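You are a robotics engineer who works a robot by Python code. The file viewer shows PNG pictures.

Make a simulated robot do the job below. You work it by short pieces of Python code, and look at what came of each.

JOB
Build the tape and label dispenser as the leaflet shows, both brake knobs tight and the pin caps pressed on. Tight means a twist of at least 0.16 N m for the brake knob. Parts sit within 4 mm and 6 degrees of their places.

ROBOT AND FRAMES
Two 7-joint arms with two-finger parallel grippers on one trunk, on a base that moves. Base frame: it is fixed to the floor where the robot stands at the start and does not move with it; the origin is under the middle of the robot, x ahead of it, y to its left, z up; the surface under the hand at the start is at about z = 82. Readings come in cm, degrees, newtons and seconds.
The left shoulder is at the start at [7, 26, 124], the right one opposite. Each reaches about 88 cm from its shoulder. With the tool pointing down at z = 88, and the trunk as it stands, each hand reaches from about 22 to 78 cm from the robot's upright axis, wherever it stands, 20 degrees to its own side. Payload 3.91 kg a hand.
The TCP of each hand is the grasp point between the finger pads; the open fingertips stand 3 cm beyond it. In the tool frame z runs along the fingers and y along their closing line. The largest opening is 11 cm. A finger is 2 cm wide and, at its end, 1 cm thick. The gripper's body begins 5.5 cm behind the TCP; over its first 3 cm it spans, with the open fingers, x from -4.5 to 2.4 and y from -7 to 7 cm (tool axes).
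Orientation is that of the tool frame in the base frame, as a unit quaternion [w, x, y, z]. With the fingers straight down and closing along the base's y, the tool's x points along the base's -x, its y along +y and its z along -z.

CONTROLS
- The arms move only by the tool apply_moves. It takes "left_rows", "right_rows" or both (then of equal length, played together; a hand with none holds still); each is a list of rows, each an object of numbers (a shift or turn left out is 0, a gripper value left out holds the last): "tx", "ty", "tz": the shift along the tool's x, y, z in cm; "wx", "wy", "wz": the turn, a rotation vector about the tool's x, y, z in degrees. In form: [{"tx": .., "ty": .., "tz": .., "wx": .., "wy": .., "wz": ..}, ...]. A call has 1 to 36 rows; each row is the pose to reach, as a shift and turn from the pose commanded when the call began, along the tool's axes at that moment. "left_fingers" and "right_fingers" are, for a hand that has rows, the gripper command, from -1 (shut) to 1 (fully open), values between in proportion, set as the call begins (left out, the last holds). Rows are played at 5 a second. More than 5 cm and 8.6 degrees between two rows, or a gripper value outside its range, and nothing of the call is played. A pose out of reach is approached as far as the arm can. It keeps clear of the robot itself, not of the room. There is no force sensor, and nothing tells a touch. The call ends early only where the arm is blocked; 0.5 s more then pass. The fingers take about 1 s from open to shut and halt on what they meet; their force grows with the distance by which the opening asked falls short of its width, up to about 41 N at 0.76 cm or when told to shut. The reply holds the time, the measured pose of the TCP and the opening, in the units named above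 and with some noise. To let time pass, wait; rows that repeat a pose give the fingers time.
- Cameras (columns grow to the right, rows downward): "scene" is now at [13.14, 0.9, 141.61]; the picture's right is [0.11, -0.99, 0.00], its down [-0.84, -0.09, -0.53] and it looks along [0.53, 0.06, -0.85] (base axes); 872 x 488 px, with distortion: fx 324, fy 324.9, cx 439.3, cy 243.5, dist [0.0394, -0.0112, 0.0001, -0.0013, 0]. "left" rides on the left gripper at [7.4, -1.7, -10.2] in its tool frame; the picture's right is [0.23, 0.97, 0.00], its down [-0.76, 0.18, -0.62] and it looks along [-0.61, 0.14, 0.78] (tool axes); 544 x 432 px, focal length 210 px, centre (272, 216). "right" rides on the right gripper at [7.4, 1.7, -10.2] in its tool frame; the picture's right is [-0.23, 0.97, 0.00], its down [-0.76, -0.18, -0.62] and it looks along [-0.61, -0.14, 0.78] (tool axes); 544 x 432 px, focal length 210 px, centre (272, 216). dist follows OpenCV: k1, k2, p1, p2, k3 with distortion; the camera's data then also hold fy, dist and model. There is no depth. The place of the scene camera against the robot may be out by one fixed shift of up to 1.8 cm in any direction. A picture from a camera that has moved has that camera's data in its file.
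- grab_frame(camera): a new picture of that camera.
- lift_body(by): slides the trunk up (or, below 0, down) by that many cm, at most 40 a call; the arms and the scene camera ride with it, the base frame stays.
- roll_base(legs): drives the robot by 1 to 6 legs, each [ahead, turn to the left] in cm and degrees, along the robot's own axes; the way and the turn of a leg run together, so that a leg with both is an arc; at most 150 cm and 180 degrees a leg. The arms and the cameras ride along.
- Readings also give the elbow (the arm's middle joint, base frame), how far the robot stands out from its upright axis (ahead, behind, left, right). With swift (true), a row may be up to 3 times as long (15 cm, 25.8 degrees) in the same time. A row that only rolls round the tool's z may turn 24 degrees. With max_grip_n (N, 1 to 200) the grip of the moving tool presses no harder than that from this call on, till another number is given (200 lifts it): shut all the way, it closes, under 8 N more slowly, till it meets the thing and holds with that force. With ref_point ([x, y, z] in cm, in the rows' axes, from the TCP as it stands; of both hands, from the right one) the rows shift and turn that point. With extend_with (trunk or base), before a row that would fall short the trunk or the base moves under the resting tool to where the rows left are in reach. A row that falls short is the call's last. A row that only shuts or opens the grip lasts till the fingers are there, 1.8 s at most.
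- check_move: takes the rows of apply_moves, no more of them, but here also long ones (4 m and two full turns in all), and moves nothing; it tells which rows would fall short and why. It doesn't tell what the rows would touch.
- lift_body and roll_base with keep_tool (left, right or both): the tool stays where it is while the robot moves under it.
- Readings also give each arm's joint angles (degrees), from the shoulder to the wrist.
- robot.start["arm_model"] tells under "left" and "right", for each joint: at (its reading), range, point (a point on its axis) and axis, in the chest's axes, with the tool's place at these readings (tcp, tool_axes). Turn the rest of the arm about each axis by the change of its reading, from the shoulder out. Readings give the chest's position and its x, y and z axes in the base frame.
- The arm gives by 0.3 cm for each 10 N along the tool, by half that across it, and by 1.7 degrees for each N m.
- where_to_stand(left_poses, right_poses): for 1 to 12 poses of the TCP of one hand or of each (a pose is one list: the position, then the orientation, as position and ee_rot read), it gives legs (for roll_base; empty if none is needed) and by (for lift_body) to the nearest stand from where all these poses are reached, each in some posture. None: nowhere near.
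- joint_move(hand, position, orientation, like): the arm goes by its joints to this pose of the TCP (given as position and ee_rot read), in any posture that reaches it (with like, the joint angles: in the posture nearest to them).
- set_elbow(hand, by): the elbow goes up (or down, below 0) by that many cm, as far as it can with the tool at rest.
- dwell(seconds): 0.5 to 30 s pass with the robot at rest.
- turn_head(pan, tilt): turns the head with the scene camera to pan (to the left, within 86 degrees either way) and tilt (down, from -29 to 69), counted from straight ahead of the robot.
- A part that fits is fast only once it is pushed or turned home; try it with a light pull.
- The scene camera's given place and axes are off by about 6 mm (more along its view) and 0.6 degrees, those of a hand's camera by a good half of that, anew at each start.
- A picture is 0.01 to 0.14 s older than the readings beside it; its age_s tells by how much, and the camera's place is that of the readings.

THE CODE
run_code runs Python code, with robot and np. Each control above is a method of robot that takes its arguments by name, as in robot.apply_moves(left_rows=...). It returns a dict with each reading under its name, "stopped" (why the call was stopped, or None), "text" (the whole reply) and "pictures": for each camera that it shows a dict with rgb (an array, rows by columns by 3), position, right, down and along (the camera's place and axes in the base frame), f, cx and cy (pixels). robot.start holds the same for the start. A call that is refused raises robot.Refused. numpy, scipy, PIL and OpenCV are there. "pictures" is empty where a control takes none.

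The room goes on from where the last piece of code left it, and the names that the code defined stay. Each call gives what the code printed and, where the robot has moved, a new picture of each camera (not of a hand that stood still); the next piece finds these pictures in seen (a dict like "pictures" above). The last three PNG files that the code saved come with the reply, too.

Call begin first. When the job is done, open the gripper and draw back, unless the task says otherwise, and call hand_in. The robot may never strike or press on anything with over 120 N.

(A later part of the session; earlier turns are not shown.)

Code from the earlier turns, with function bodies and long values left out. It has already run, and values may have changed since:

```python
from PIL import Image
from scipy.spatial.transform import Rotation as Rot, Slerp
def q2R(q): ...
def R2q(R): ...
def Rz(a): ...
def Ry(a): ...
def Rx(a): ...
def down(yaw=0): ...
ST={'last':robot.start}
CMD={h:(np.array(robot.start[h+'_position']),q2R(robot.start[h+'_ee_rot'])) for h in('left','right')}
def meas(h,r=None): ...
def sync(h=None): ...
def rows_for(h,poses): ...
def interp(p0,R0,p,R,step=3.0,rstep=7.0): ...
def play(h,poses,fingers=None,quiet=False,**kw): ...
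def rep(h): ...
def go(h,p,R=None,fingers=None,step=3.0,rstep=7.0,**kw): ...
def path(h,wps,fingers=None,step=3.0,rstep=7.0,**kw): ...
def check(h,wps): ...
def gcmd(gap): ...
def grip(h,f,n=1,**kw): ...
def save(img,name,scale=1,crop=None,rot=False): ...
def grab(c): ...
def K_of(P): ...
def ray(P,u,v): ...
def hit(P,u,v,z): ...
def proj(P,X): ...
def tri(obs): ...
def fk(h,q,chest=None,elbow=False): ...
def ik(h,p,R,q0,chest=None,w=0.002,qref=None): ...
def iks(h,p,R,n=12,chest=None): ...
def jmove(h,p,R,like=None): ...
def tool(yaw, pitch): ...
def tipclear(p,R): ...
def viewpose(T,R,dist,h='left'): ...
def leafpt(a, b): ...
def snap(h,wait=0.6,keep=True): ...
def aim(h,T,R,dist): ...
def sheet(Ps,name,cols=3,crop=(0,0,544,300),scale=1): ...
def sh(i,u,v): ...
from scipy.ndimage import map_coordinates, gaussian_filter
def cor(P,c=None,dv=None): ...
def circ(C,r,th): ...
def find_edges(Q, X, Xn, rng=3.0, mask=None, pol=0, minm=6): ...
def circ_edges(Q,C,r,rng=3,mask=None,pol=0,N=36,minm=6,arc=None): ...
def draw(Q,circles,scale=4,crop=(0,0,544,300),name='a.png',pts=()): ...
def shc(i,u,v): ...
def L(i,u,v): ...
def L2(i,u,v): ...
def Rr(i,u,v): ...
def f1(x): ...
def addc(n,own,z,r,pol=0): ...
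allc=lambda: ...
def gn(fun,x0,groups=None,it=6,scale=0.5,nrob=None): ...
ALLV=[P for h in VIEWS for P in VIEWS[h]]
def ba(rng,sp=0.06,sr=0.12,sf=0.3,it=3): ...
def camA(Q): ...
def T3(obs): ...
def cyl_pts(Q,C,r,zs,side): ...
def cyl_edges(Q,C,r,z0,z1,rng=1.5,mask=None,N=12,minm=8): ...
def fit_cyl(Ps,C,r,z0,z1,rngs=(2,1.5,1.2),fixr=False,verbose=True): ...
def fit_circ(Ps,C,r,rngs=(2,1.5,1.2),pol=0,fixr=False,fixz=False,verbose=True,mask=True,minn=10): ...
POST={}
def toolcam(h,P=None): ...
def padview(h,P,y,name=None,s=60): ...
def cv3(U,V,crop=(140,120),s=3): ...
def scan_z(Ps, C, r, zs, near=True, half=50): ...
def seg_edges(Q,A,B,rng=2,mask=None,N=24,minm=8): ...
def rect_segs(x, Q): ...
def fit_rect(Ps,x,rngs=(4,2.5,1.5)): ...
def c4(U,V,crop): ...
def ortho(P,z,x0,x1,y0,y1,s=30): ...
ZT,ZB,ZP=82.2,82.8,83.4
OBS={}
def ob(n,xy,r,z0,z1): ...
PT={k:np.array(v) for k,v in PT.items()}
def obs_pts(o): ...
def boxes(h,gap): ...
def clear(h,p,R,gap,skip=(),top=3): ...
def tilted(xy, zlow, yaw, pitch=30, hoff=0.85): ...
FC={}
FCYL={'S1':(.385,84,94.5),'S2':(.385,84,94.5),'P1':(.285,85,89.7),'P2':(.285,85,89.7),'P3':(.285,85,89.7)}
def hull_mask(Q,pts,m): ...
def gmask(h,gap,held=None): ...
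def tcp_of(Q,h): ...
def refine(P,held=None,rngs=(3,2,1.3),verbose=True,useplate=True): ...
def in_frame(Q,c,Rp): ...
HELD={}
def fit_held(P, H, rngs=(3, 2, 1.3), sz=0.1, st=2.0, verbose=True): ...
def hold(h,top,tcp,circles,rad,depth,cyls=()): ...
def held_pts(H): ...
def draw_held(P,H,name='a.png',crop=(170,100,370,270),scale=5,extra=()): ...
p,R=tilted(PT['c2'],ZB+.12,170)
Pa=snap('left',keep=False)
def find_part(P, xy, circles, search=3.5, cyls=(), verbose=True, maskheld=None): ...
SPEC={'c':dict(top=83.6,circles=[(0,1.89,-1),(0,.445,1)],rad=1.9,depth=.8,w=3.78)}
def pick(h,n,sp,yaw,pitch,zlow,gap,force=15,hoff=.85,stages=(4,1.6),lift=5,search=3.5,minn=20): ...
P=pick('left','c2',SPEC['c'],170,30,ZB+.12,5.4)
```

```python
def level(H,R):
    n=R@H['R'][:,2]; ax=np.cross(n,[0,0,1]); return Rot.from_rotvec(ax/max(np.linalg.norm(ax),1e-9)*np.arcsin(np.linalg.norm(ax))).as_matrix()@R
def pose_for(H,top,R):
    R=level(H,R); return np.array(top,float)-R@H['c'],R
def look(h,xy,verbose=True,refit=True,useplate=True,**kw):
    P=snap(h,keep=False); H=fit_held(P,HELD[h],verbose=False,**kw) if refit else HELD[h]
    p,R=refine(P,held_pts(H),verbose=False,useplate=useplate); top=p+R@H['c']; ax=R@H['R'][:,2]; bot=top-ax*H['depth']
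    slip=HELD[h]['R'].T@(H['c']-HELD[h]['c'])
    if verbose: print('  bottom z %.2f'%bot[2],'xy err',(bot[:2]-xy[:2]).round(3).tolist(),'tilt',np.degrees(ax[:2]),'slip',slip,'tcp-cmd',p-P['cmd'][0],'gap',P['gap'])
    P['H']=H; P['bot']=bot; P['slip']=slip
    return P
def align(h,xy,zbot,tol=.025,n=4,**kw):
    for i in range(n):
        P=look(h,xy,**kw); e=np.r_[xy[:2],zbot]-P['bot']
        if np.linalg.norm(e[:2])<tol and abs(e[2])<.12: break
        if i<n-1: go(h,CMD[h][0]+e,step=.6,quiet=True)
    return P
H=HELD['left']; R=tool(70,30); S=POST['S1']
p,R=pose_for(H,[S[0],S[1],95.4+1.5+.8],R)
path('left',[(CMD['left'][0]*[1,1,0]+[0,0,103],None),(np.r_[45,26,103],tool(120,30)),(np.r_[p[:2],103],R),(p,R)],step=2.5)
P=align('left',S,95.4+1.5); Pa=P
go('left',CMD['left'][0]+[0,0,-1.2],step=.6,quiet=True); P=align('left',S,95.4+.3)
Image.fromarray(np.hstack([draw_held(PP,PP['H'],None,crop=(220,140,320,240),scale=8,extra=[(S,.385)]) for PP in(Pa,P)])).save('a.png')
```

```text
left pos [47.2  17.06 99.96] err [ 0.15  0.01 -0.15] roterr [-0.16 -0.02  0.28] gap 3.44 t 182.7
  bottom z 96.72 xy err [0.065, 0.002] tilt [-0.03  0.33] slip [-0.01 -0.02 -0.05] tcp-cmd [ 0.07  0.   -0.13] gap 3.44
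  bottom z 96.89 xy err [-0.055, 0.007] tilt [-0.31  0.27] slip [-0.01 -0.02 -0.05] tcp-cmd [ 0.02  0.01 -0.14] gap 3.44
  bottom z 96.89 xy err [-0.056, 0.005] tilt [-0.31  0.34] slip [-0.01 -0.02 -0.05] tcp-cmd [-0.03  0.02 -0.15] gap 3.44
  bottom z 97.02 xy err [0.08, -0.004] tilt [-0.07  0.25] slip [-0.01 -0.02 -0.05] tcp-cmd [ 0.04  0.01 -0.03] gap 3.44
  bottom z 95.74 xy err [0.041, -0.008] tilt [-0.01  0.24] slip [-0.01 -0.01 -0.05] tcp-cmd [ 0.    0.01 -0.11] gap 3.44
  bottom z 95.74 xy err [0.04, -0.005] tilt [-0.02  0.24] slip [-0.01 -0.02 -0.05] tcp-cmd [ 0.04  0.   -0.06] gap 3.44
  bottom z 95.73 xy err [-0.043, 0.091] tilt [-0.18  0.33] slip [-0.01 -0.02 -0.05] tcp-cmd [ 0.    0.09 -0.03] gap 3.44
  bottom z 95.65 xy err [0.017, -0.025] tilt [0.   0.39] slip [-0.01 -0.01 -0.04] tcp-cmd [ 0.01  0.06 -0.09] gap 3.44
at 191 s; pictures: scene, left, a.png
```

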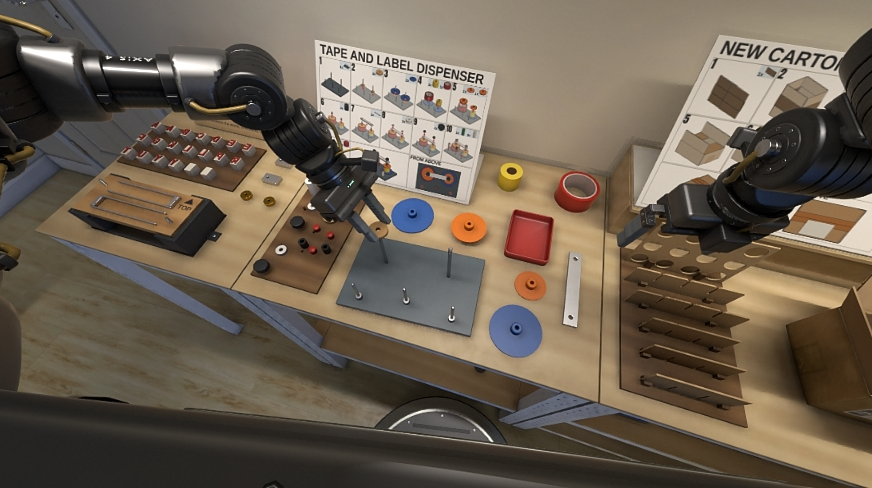

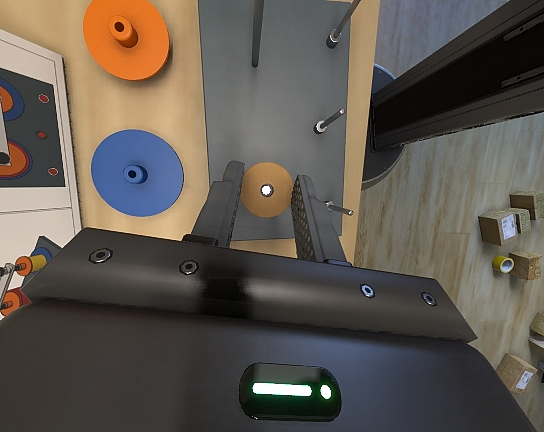

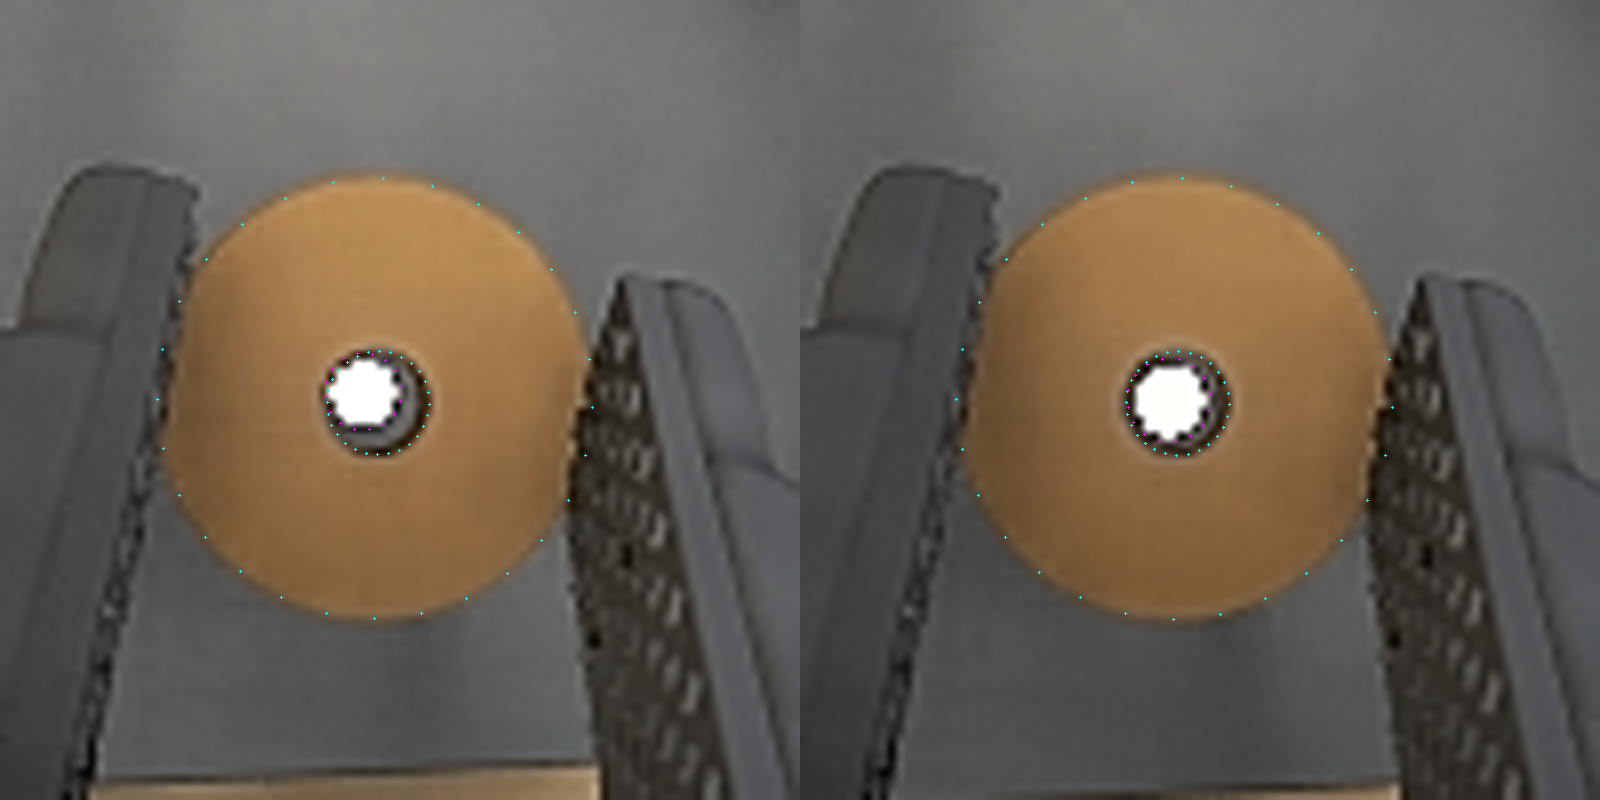

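```python
pics=[]
for dz in(.5,.6,1.0):
    go('left',CMD['left'][0]+[0,0,-dz],step=.25,quiet=True); P=look('left',S); pics.append(P)
    if np.linalg.norm(P['slip'])>.2 or (P['tcp'][0]-P['cmd'][0])[2]>.2: print('resist'); break
Image.fromarray(np.hstack([draw_held(PP,PP['H'],None,crop=(220,140,320,240),scale=6,extra=[(S,.385)]) for PP in pics])).save('a.png')
```

```text
bottom z 95.21 xy err [0.044, -0.023] tilt [-0.17  0.27] slip [-0.01 -0.01 -0.05] tcp-cmd [ 0.04  0.06 -0.02] gap 3.44
  bottom z 94.55 xy err [0.042, -0.008] tilt [-0.13  0.46] slip [-0.01 -0.02 -0.04] tcp-cmd [ 0.05  0.08 -0.08] gap 3.44
  bottom z 93.80 xy err [0.052, -0.026] tilt [0.18 0.37] slip [-0.01 -0.   -0.05] tcp-cmd [0.05 0.07 0.17] gap 3.44
at 196 s; pictures: scene, left, a.png
```

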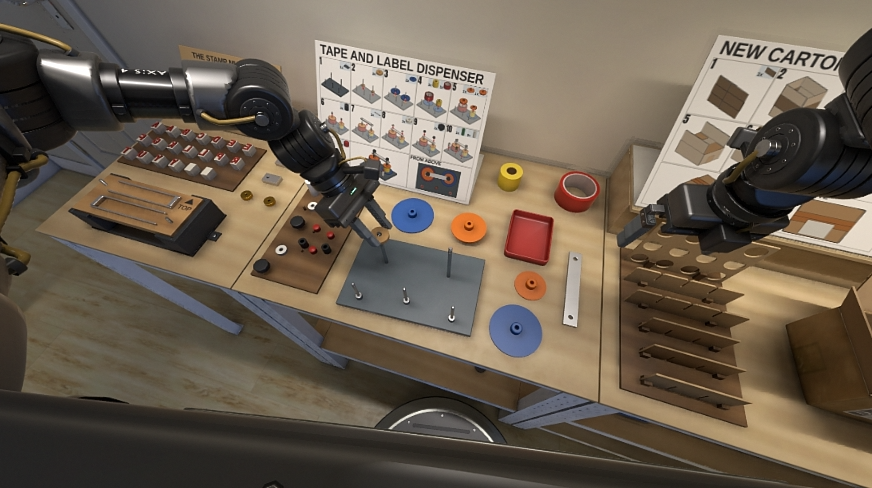

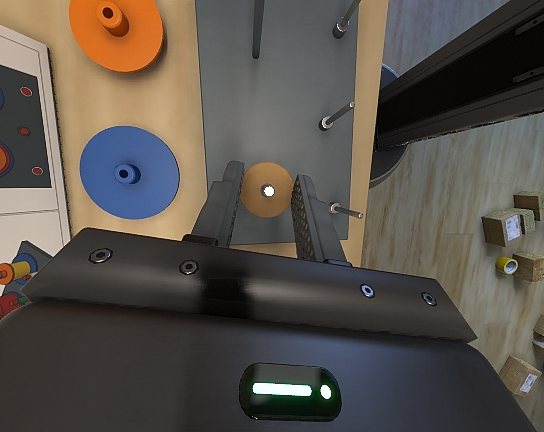

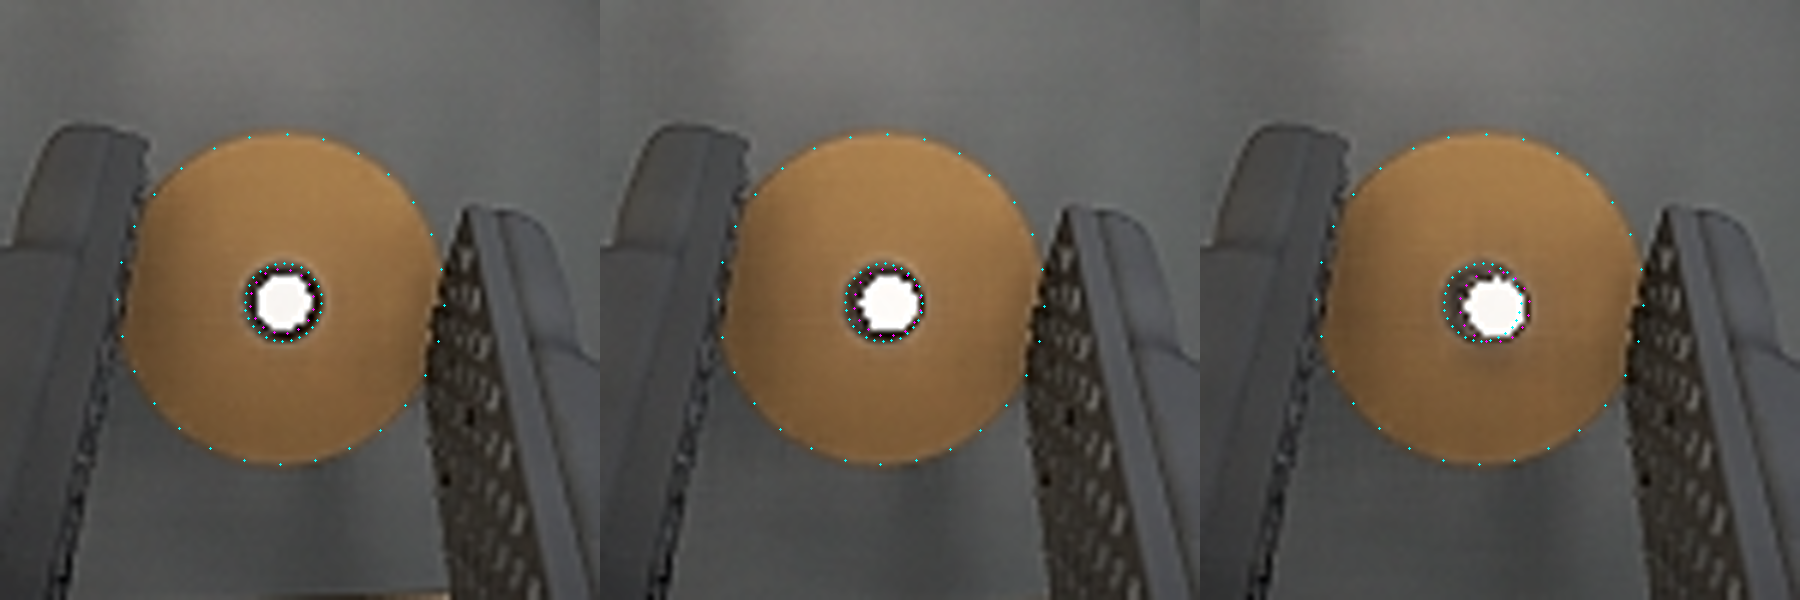

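```python
def slide(h,xy,zs,step=.4,lim=.3,**kw):
    pics=[]; P=kw.pop('P',None) or look(h,xy,**kw)
    for z in zs:
        e=np.r_[xy[:2]-P['bot'][:2],0]; e=np.clip(e*.7,-.08,.08)
        zoff=np.clip((P['tcp'][0]-P['cmd'][0])[2],-.1,.1)
        zc=P['bot'][2]-(P['tcp'][0]-P['cmd'][0])[2]+zoff*.5
        go(h,CMD[h][0]+e+[0,0,z-zc],step=step,quiet=True); P=look(h,xy,**kw); pics.append(P)
        if np.linalg.norm(P['slip'])>lim or (P['tcp'][0]-P['cmd'][0])[2]>lim: print('RESIST'); break
    return pics
pics=slide('left',S,[92.8,91,88.5,86,84.3],P=P)
sheet(pics[-4:],'a.png',cols=2,crop=(150,80,390,280),scale=3)
```

```text
bottom z 92.80 xy err [0.001, -0.01] tilt [ 0.29 -0.61] slip [-0.03 -0.01  0.04] tcp-cmd [ 0.03  0.03 -0.04] gap 3.46
  bottom z 90.91 xy err [0.041, 0.029] tilt [ 0.57 -0.34] slip [-0.04 -0.01  0.04] tcp-cmd [ 0.08  0.06 -0.1 ] gap 3.46
  bottom z 88.45 xy err [0.007, 0.022] tilt [ 0.74 -0.28] slip [-0.04  0.    0.04] tcp-cmd [ 0.06  0.07 -0.1 ] gap 3.46
  bottom z 86.05 xy err [-0.008, -0.006] tilt [ 0.43 -0.25] slip [-0.04  0.    0.05] tcp-cmd [ 0.04  0.06 -0.01] gap 3.46
  bottom z 84.22 xy err [0.027, 0.004] tilt [ 0.62 -0.1 ] slip [-0.05  0.01  0.05] tcp-cmd [ 0.07  0.06 -0.09] gap 3.46
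at 207 s; pictures: scene, left, a.png
```

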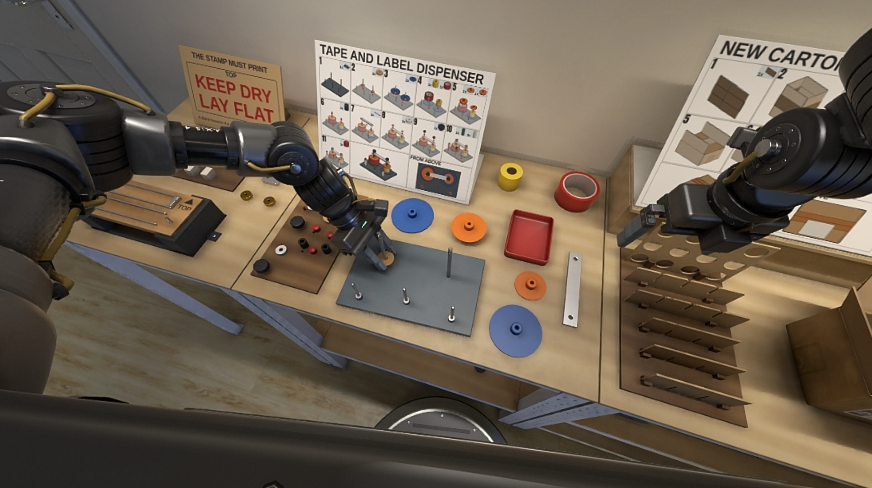

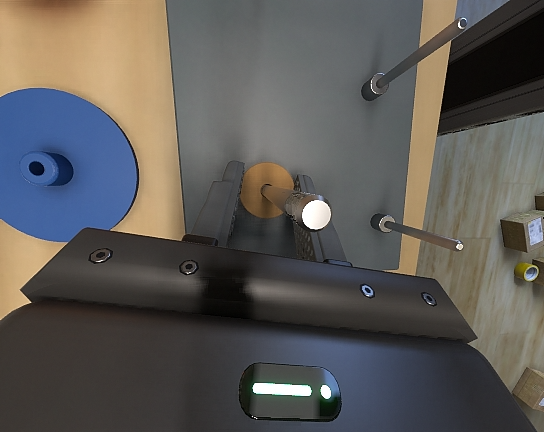

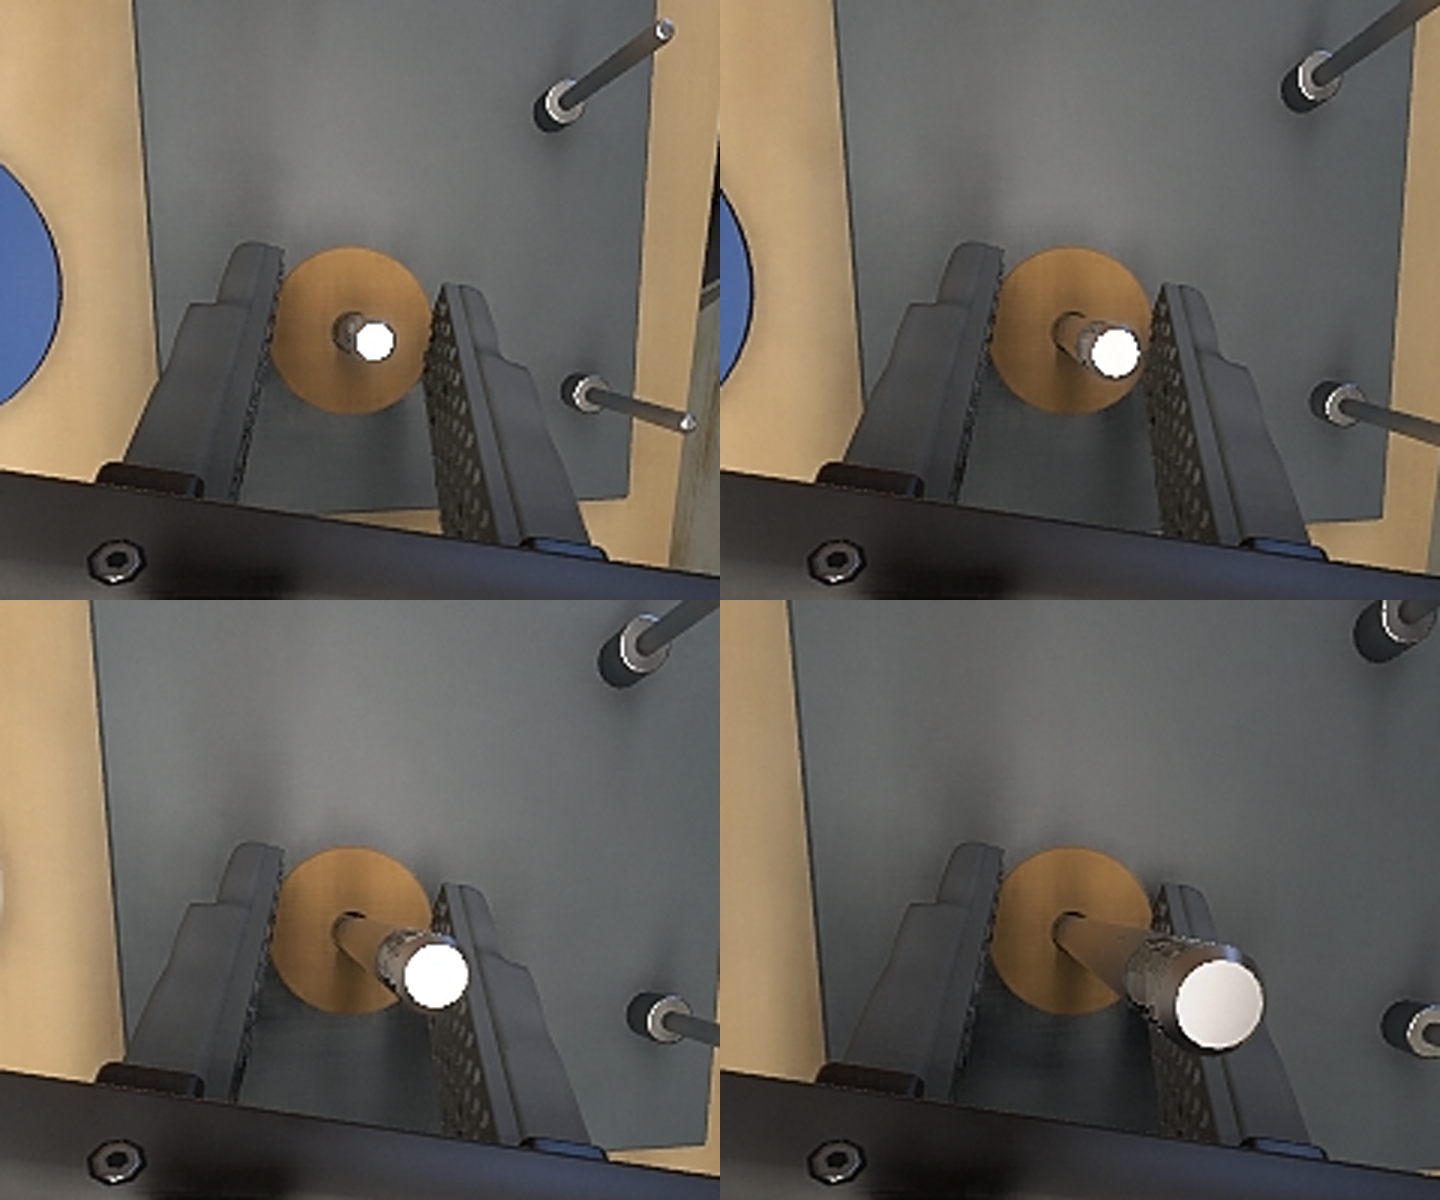

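```python
pics=slide('left',S,[83.62],P=pics[-1],step=.3)
grip('left',gcmd(5.2),n=3); HELD.pop('left')
go('left',CMD['left'][0]+[0,0,16],step=1.5)
P=snap('left',keep=False); refine(P)
fit_circ([P],(*S[:2],84.2),1.89,pol=-1,fixr=True,mask=gmask('left',P['gap']))
ob('c2',S,1.9,ZP,84.2); FCYL['S1']=(.385,85,94.5)
save(P,'a.png',4,(170,100,370,270))
```

```text
bottom z 83.61 xy err [0.023, -0.01] tilt [ 0.13 -0.12] slip [-0.05 -0.    0.04] tcp-cmd [ 0.09  0.04 -0.04] gap 3.46
left pos [47.03 17.07 86.82] err [0.05 0.12 0.  ] roterr [-0.08  0.07  0.32] gap 5.16 t 209.1
left pos [ 46.96  16.95 102.92] err [-0.02 -0.    0.1 ] roterr [-0.   -0.04  0.27] gap 5.16 t 211.7
refine med 0.13 {'b1': 26, 'oL': 32, 'S2': 32, 'P2': 31, 'P3': 31, 'pl0': 18, 'pl1': 22, 'pl2': 22, 'pl3': 27} tcp-cmd [0.007, 0.035, -0.04] rot [-0.08 -0.08  0.24] dv [ 0.09  0.03  0.01 -0.    0.04 -0.03]
[46.686, 16.259, 83.899, 1.89] views 1 n 38 med 0.08
at 212 s; pictures: scene, left, a.png
```

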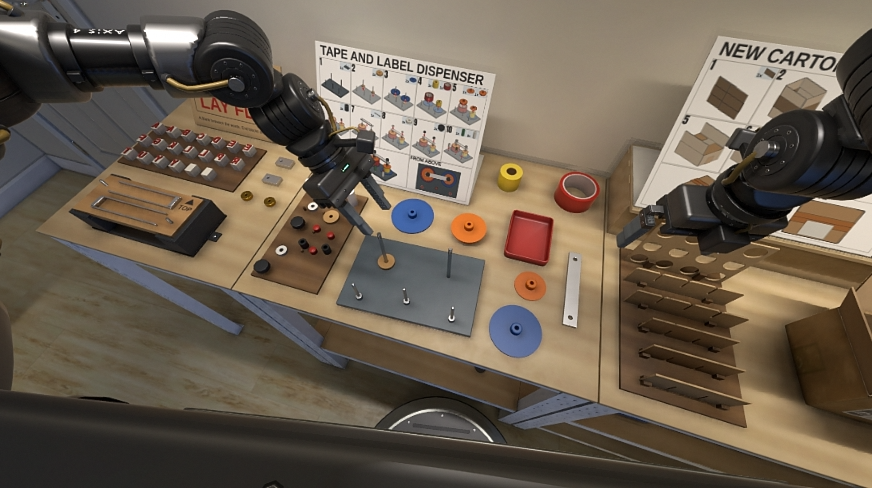

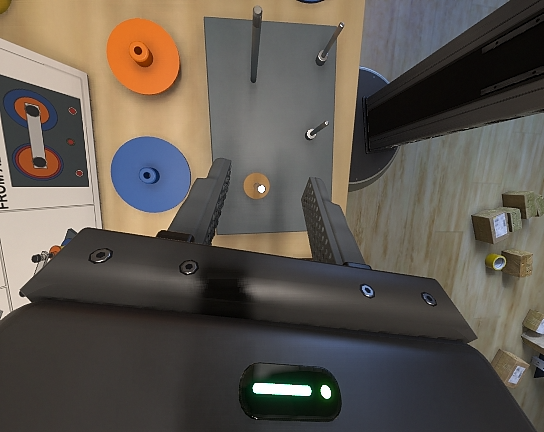

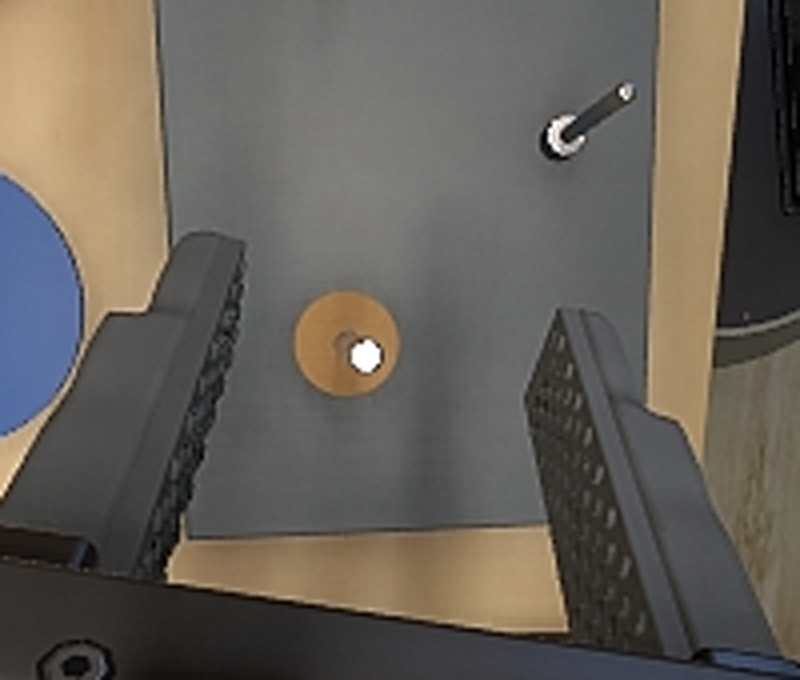

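```python
p,R=tilted(PT['c1'],ZB+.12,105)
path('left',[(np.r_[50,25,103],tool(90,30)),(p+[0,0,14],R)],step=2.5)
P=pick('left','c1',SPEC['c'],105,30,ZB+.12,5.2,lift=8)
```

```text
left pos [ 57.62  33.05 100.02] err [-0.01  0.08  0.  ] roterr [-0.37  0.32 -0.13] gap 5.16 t 214.7
part at [57.842, 32.154] n 72 med 0.14
 h 4 off [ 0.02  0.17 -0.08] moved [-0.01  0.01]
part at [57.846, 32.158] n 72 med 0.19
 h 1.6 off [ 0.03  0.12 -0.05] moved [0. 0.]
part at [57.846, 32.155] n 72 med 0.22
 h 0 off [ 0.04  0.04 -0.06] moved [-0. -0.]
left pos [57.7  32.93 86.  ] err [ 0.11  0.07 -0.07] roterr [-0.01 -0.06  0.16] gap 3.44 t 222.2
gap 3.44
gap 3.44
held: med 0.19 [32, 32] shift [0.02, -0.146, -0.035] tilt [0.24 0.08] c [-0.432, 0.017, 2.582]
at 226 s; pictures: scene, left, a.png
```

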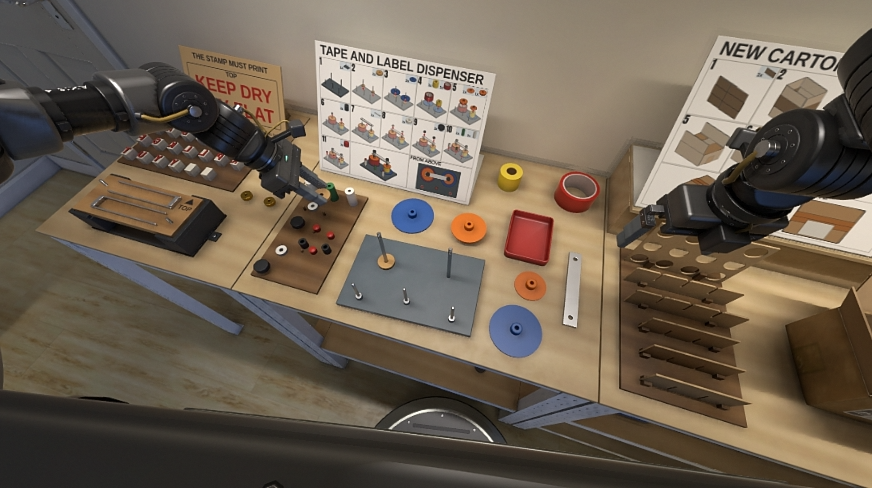

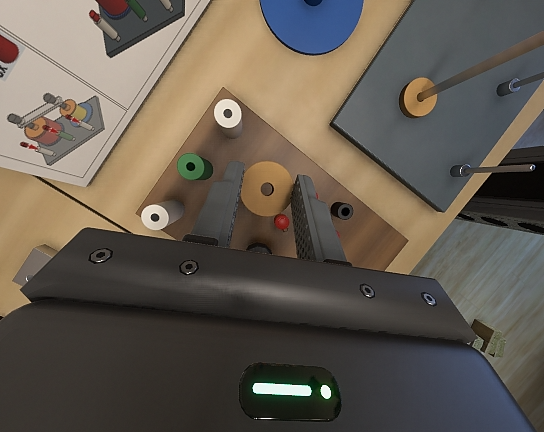

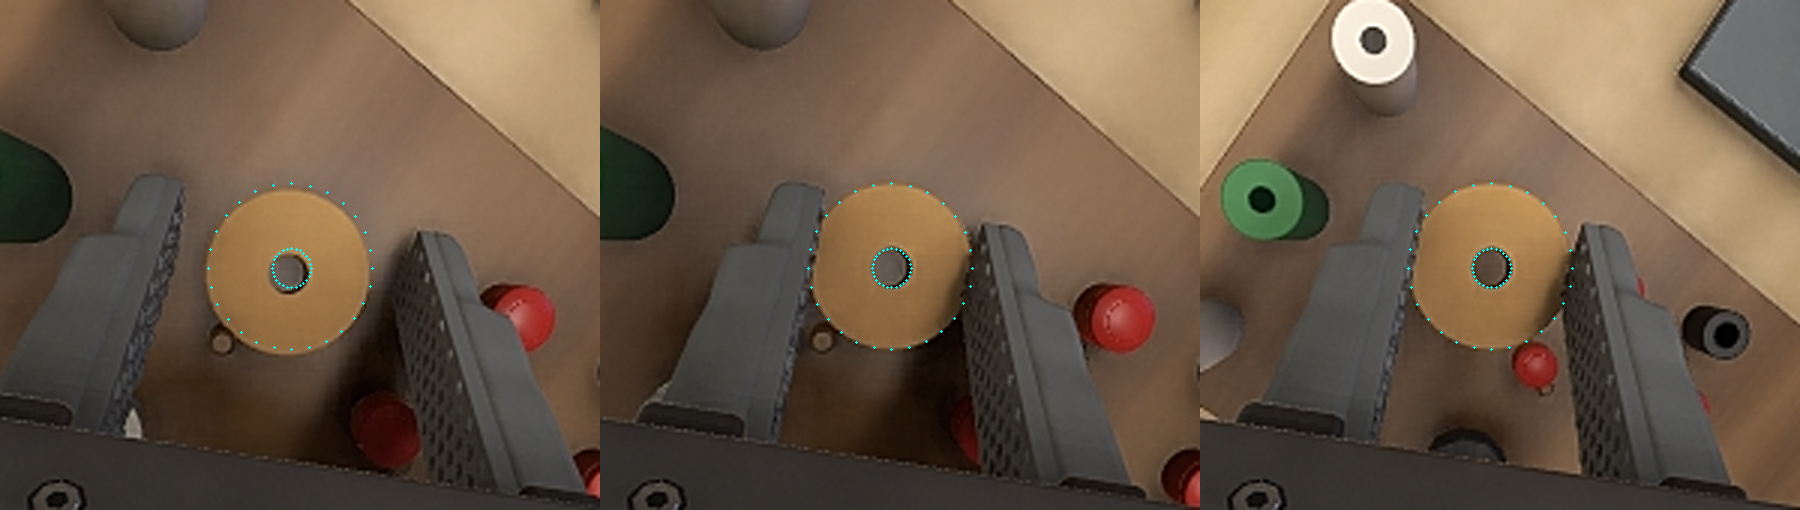

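```python
H=HELD['left']; S=POST['S2']
p,R=pose_for(H,[S[0],S[1],95.4+1.2+.8],tool(30,30))
wps=[(CMD['left'][0]*[1,1,0]+[0,0,103],CMD['left'][1]),(np.r_[52,16,103],tool(65,30)),(np.r_[p[:2],103],R),(p,R)]
check('left',wps+[(p-[0,0,13],R)]); print(clear('left',p-[0,0,13],R,5.2))
r=path('left',wps,step=2.5); print(r['left_joint angles'])
P=align('left',S,95.4+1.2,n=2,tol=.05); Pa=P
go('left',CMD['left'][0]+[0,0,-.9],step=.45,quiet=True); P=align('left',S,95.4+.3,tol=.035)
Image.fromarray(np.hstack([draw_held(PP,PP['H'],None,crop=(220,140,320,240),scale=6,extra=[(S,.385)]) for PP in(Pa,P)])).save('a.png')
```

```text
every row is in reach
[(1.25, 'S2', 'body'), (4.01, 'S1', 'body'), (4.69, 'oLh', 'body')]
left pos [45.57  2.42 99.75] err [-0.05 -0.02 -0.09] roterr [ 0.14  0.07 -0.06] gap 3.44 t 230.0
[93.3, 8.6, -111.8, 86.3, -58.4, 33.4, -158.6]
  bottom z 96.41 xy err [0.048, 0.049] tilt [-0.03  0.25] slip [-0.02 -0.02 -0.08] tcp-cmd [ 0.06  0.03 -0.11] gap 3.44
  bottom z 96.64 xy err [0.022, 0.029] tilt [-0.1   0.13] slip [-0.02 -0.02 -0.08] tcp-cmd [ 0.09  0.06 -0.07] gap 3.44
  bottom z 95.75 xy err [0.059, -0.005] tilt [ 0.15 -0.04] slip [-0.01 -0.01 -0.06] tcp-cmd [ 0.13  0.04 -0.08] gap 3.44
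  bottom z 95.77 xy err [-0.034, -0.044] tilt [-0.08 -0.02] slip [-0.01 -0.02 -0.06] tcp-cmd [ 0.09 -0.02 -0.  ] gap 3.44
  bottom z 95.63 xy err [-0.028, 0.06] tilt [0.03 0.23] slip [-0.01 -0.01 -0.06] tcp-cmd [ 0.06  0.05 -0.08] gap 3.44
  bottom z 95.74 xy err [0.001, -0.075] tilt [-0.01 -0.08] slip [-0.01 -0.01 -0.07] tcp-cmd [ 0.06 -0.03 -0.03] gap 3.44
at 237 s; pictures: scene, left, a.png
```

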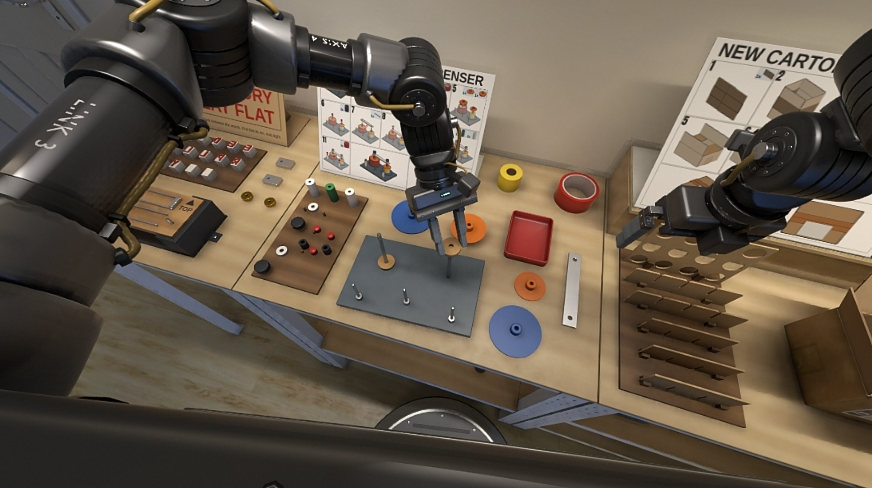

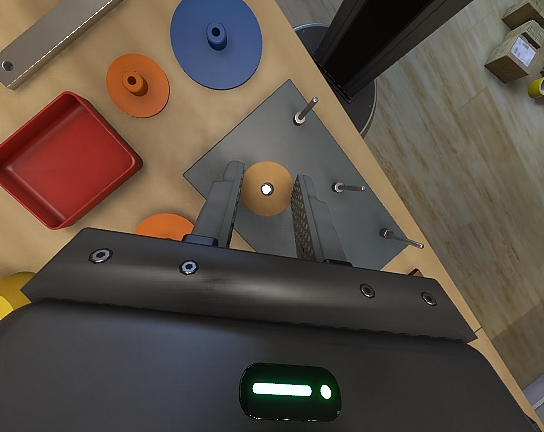

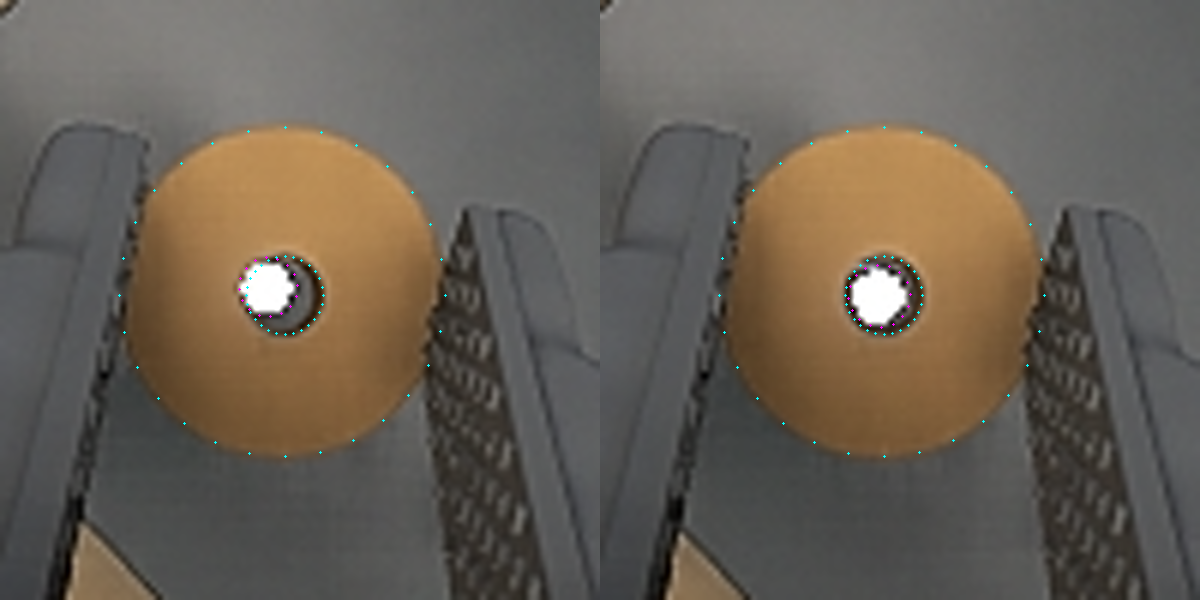

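```python
pics=slide('left',S,[95.0,94.3,93.4],P=P,step=.25)
ok=lambda P,lim=.3: np.linalg.norm(P['slip'])<lim and (P['tcp'][0]-P['cmd'][0])[2]<lim
if ok(pics[-1]): pics+=slide('left',S,[91,88,85.5,84.2,83.6],P=pics[-1])
if ok(pics[-1]) and pics[-1]['bot'][2]<83.9:
    grip('left',gcmd(5.2),n=3); HELD.pop('left')
    go('left',CMD['left'][0]+[0,0,16],step=1.5)
    P=snap('left',keep=False); refine(P); pics.append(P)
    fit_circ([P],(*S[:2],84.1),1.89,pol=-1,fixr=True,mask=gmask('left',P['gap']))
    ob('c1',S,1.9,ZP,84.2); FCYL['S2']=(.385,85,94.5)
sheet(pics[-3:],'a.png',cols=3,crop=(170,100,370,270),scale=3)
```

```text
bottom z 94.92 xy err [0.064, 0.008] tilt [-0.25 -0.16] slip [-0.01 -0.02 -0.05] tcp-cmd [ 0.12  0.01 -0.11] gap 3.44
  bottom z 94.29 xy err [-0.009, 0.026] tilt [-0.19 -0.12] slip [-0.01 -0.01 -0.06] tcp-cmd [ 0.09  0.03 -0.06] gap 3.44
  bottom z 93.29 xy err [-0.009, 0.011] tilt [-0.42 -0.51] slip [ 0.   -0.02 -0.07] tcp-cmd [ 0.08  0.04 -0.13] gap 3.44
  bottom z 90.96 xy err [-0.016, -0.021] tilt [ 0.1  -0.67] slip [ 0.02 -0.   -0.07] tcp-cmd [ 0.06  0.02 -0.09] gap 3.44
  bottom z 88.00 xy err [0.014, 0.021] tilt [ 0.18 -0.6 ] slip [ 0.03  0.01 -0.08] tcp-cmd [ 0.06  0.06 -0.04] gap 3.44
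  bottom z 85.49 xy err [0.007, 0.008] tilt [ 0.32 -0.49] slip [ 0.03  0.01 -0.06] tcp-cmd [ 0.07  0.06 -0.05] gap 3.44
  bottom z 84.16 xy err [0.007, 0.014] tilt [ 0.14 -0.45] slip [ 0.02  0.01 -0.07] tcp-cmd [ 0.07  0.07 -0.05] gap 3.44
  bottom z 83.60 xy err [-0.033, 0.011] tilt [0.2  0.01] slip [-0.    0.01 -0.1 ] tcp-cmd [0.04 0.06 0.01] gap 3.44
left pos [45.6   2.35 87.03] err [ 0.07 -0.04  0.09] roterr [ 0.14  0.07 -0.06] gap 5.17 t 253.1
left pos [ 45.68   2.52 102.99] err [0.15 0.13 0.05] roterr [ 0.2  -0.03  0.06] gap 5.17 t 255.7
refine med 0.12 {'b2': 32, 'oS': 32, 'P1': 24, 'P2': 27, 'P3': 32, 'pl0': 5, 'pl1': 8, 'pl2': 28, 'pl3': 27} tcp-cmd [0.15, 0.069, -0.083] rot [ 0.17 -0.04 -0.03] dv [ 0.11  0.   -0.07 -0.03  0.01 -0.06]
[44.788, 2.019, 83.746, 1.89] views 1 n 37 med 0.08
at 256 s; pictures: scene, left, a.png
```

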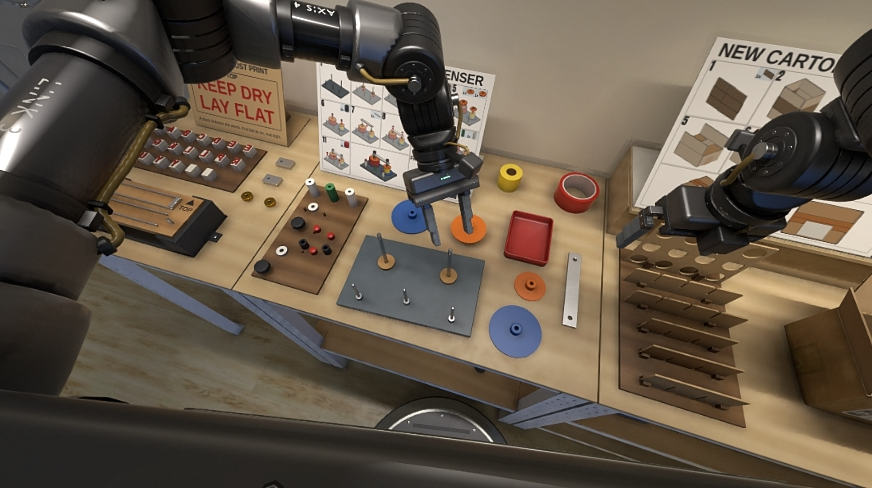

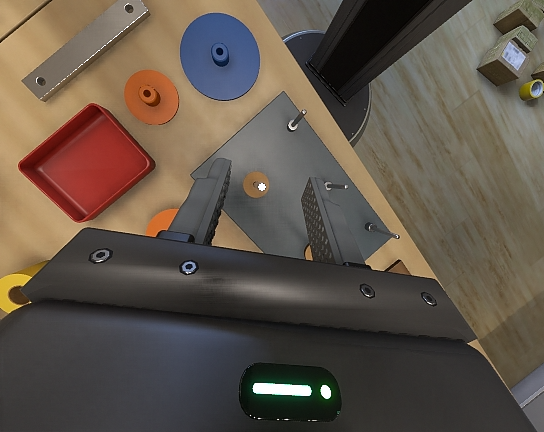

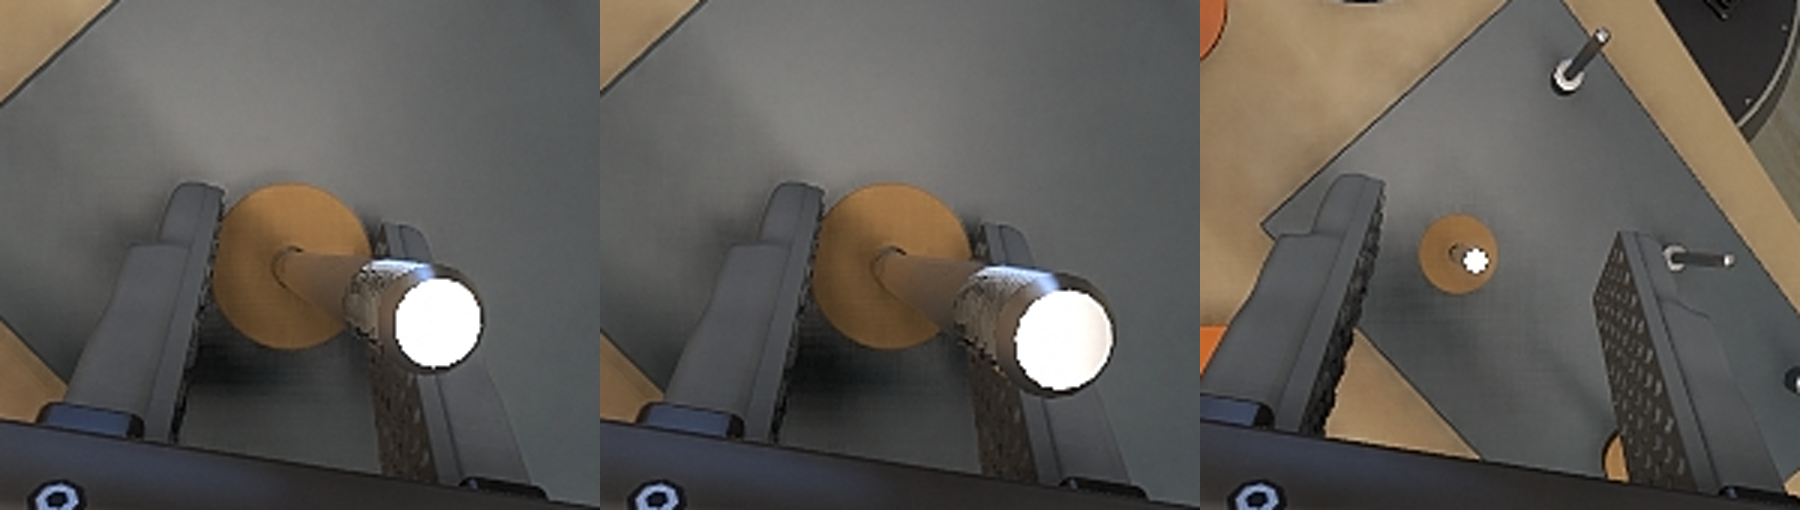

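```python
p,R=tilted(PT['b1'],82.7,140)
path('left',[(np.r_[54,8,103],tool(85,30)),(p+[0,0,14],R),(p+[0,0,5],R)],step=2.5,fingers=gcmd(5))
Pa=snap('left',keep=False); refine(Pa)
go('left',p+[0,0,3]+[-3,0,0],tool(140,10)); Pb=snap('left',keep=False); refine(Pb)
for PP in (Pa,Pb):
    m=gmask('left',PP['gap'])
    fit_circ([PP],(*PT['b1'],82.5),5.45,fixz=True,mask=m); fit_circ([PP],(*PT['b1'],83.8),.445,fixz=True,mask=m,pol=1)
print(scan_z([Pb]+ALLV,PT['b1'],1.08,np.arange(82,84.3,.04)))
Image.fromarray(np.hstack([draw(cor(PP),[((*PT['b1'],82.5),5.45),((*PT['b1'],83.8),.445),((*PT['b1'],82.5),1.1)],4,(160,70,380,270),None) for PP in(Pa,Pb)])).save('a.png')
```

```text
left pos [60.62 13.17 90.61] err [-0.06  0.06 -0.19] roterr [-0.02 -0.19  0.08] gap 4.98 t 260.8
refine med 0.15 {'b1': 18, 'b2': 16, 'oL': 32, 'oS': 13, 'S2': 15, 'pl0': 10, 'pl3': 25} tcp-cmd [-0.024, 0.164, -0.085] rot [ 0.02 -0.12  0.01] dv [-0.04  0.15 -0.    0.03 -0.01 -0.03]
left pos [57.52 13.05 88.72] err [-0.16 -0.06 -0.08] roterr [-0.02 -0.01 -0.04] gap 4.98 t 262.4
refine med 0.18 {'wr2': 23, 'b1': 29, 'b2': 10, 'oL': 21, 'S2': 25, 'P3': 21, 'pl0': 18, 'pl3': 26} tcp-cmd [0.051, 0.099, -0.121] rot [ 0.03  0.03 -0.06] dv [-0.02  0.07 -0.01  0.1   0.07 -0.03]
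[61.352, 12.584, 82.5, 5.364] views 1 n 22 med 0.08
[61.342, 12.588, 83.8, 0.5] views 1 n 38 med 0.07
[61.353, 12.552, 82.5, 5.355] views 1 n 34 med 0.06
[61.342, 12.568, 83.8, 0.487] views 1 n 38 med 0.09
(10, [(82.32, 12.8), (83.56, 10.9)])
at 263 s; pictures: scene, left, a.png
```

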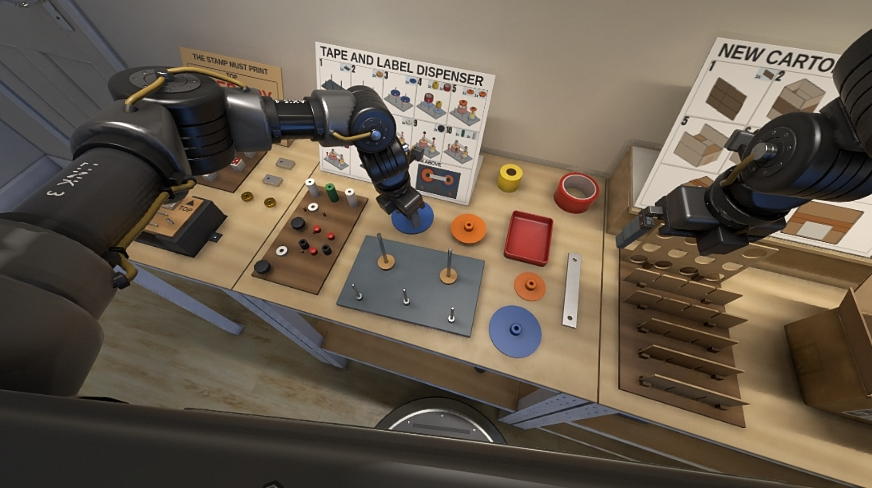

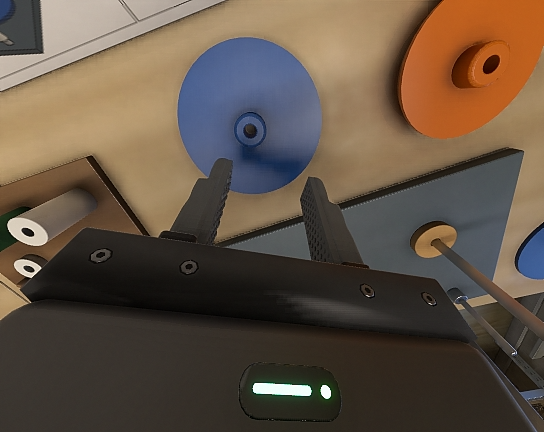

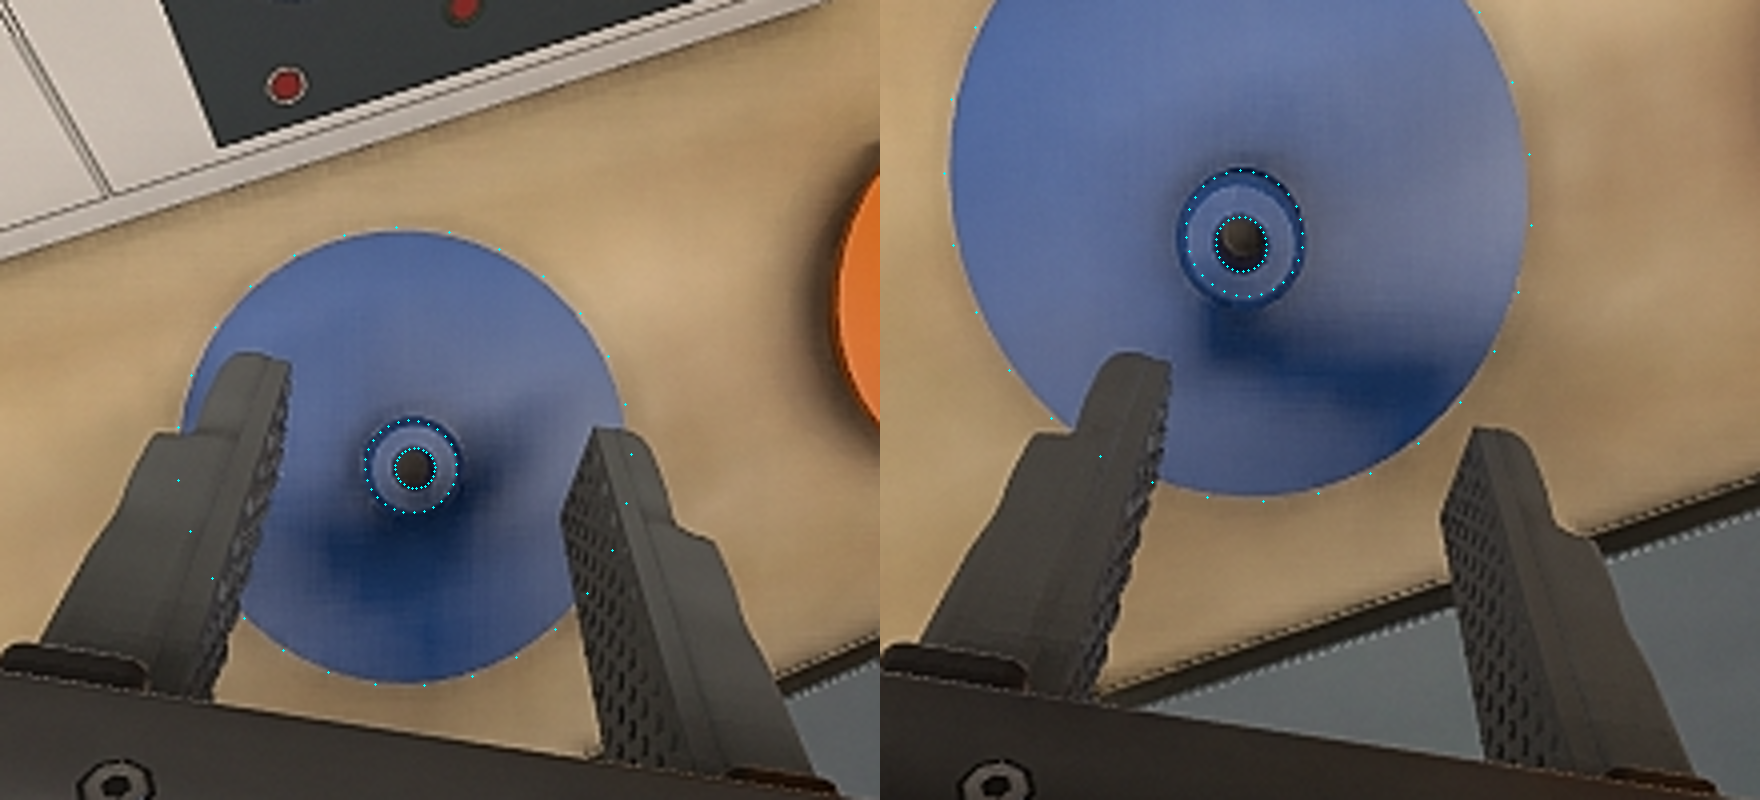

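```python
SPEC['b']=dict(top=83.8,circles=[(-1.45,5.4,0),(0,.48,1)],rad=5.45,depth=1.75,w=2.1)
PT['b1']=np.array([61.345,12.57]); ob('b1',PT['b1'],5.45,ZT,82.35)
P=pick('left','b1',SPEC['b'],140,30,82.58,4.0,force=20,lift=6)
```

```text
part at [61.33, 12.577] n 48 med 0.15
 h 4 off [ 0.04  0.12 -0.02] moved [-0.02  0.01]
part at [61.316, 12.572] n 50 med 0.11
 h 1.6 off [ 0.02  0.07 -0.03] moved [-0.01 -0.01]
part at [61.312, 12.577] n 50 med 0.17
 h 0 off [ 0.04  0.05 -0.1 ] moved [-0.  0.]
left pos [60.63 13.08 85.54] err [-0.02  0.03 -0.16] roterr [ 0.16  0.21 -0.06] gap 2.14 t 269.7
gap 2.14
gap 2.14
held: med 0.15 [38, 32] shift [0.016, -0.027, 0.003] tilt [-0.03 -0.07] c [-0.162, 0.011, 1.981]
at 273 s; pictures: scene, left, a.png
```

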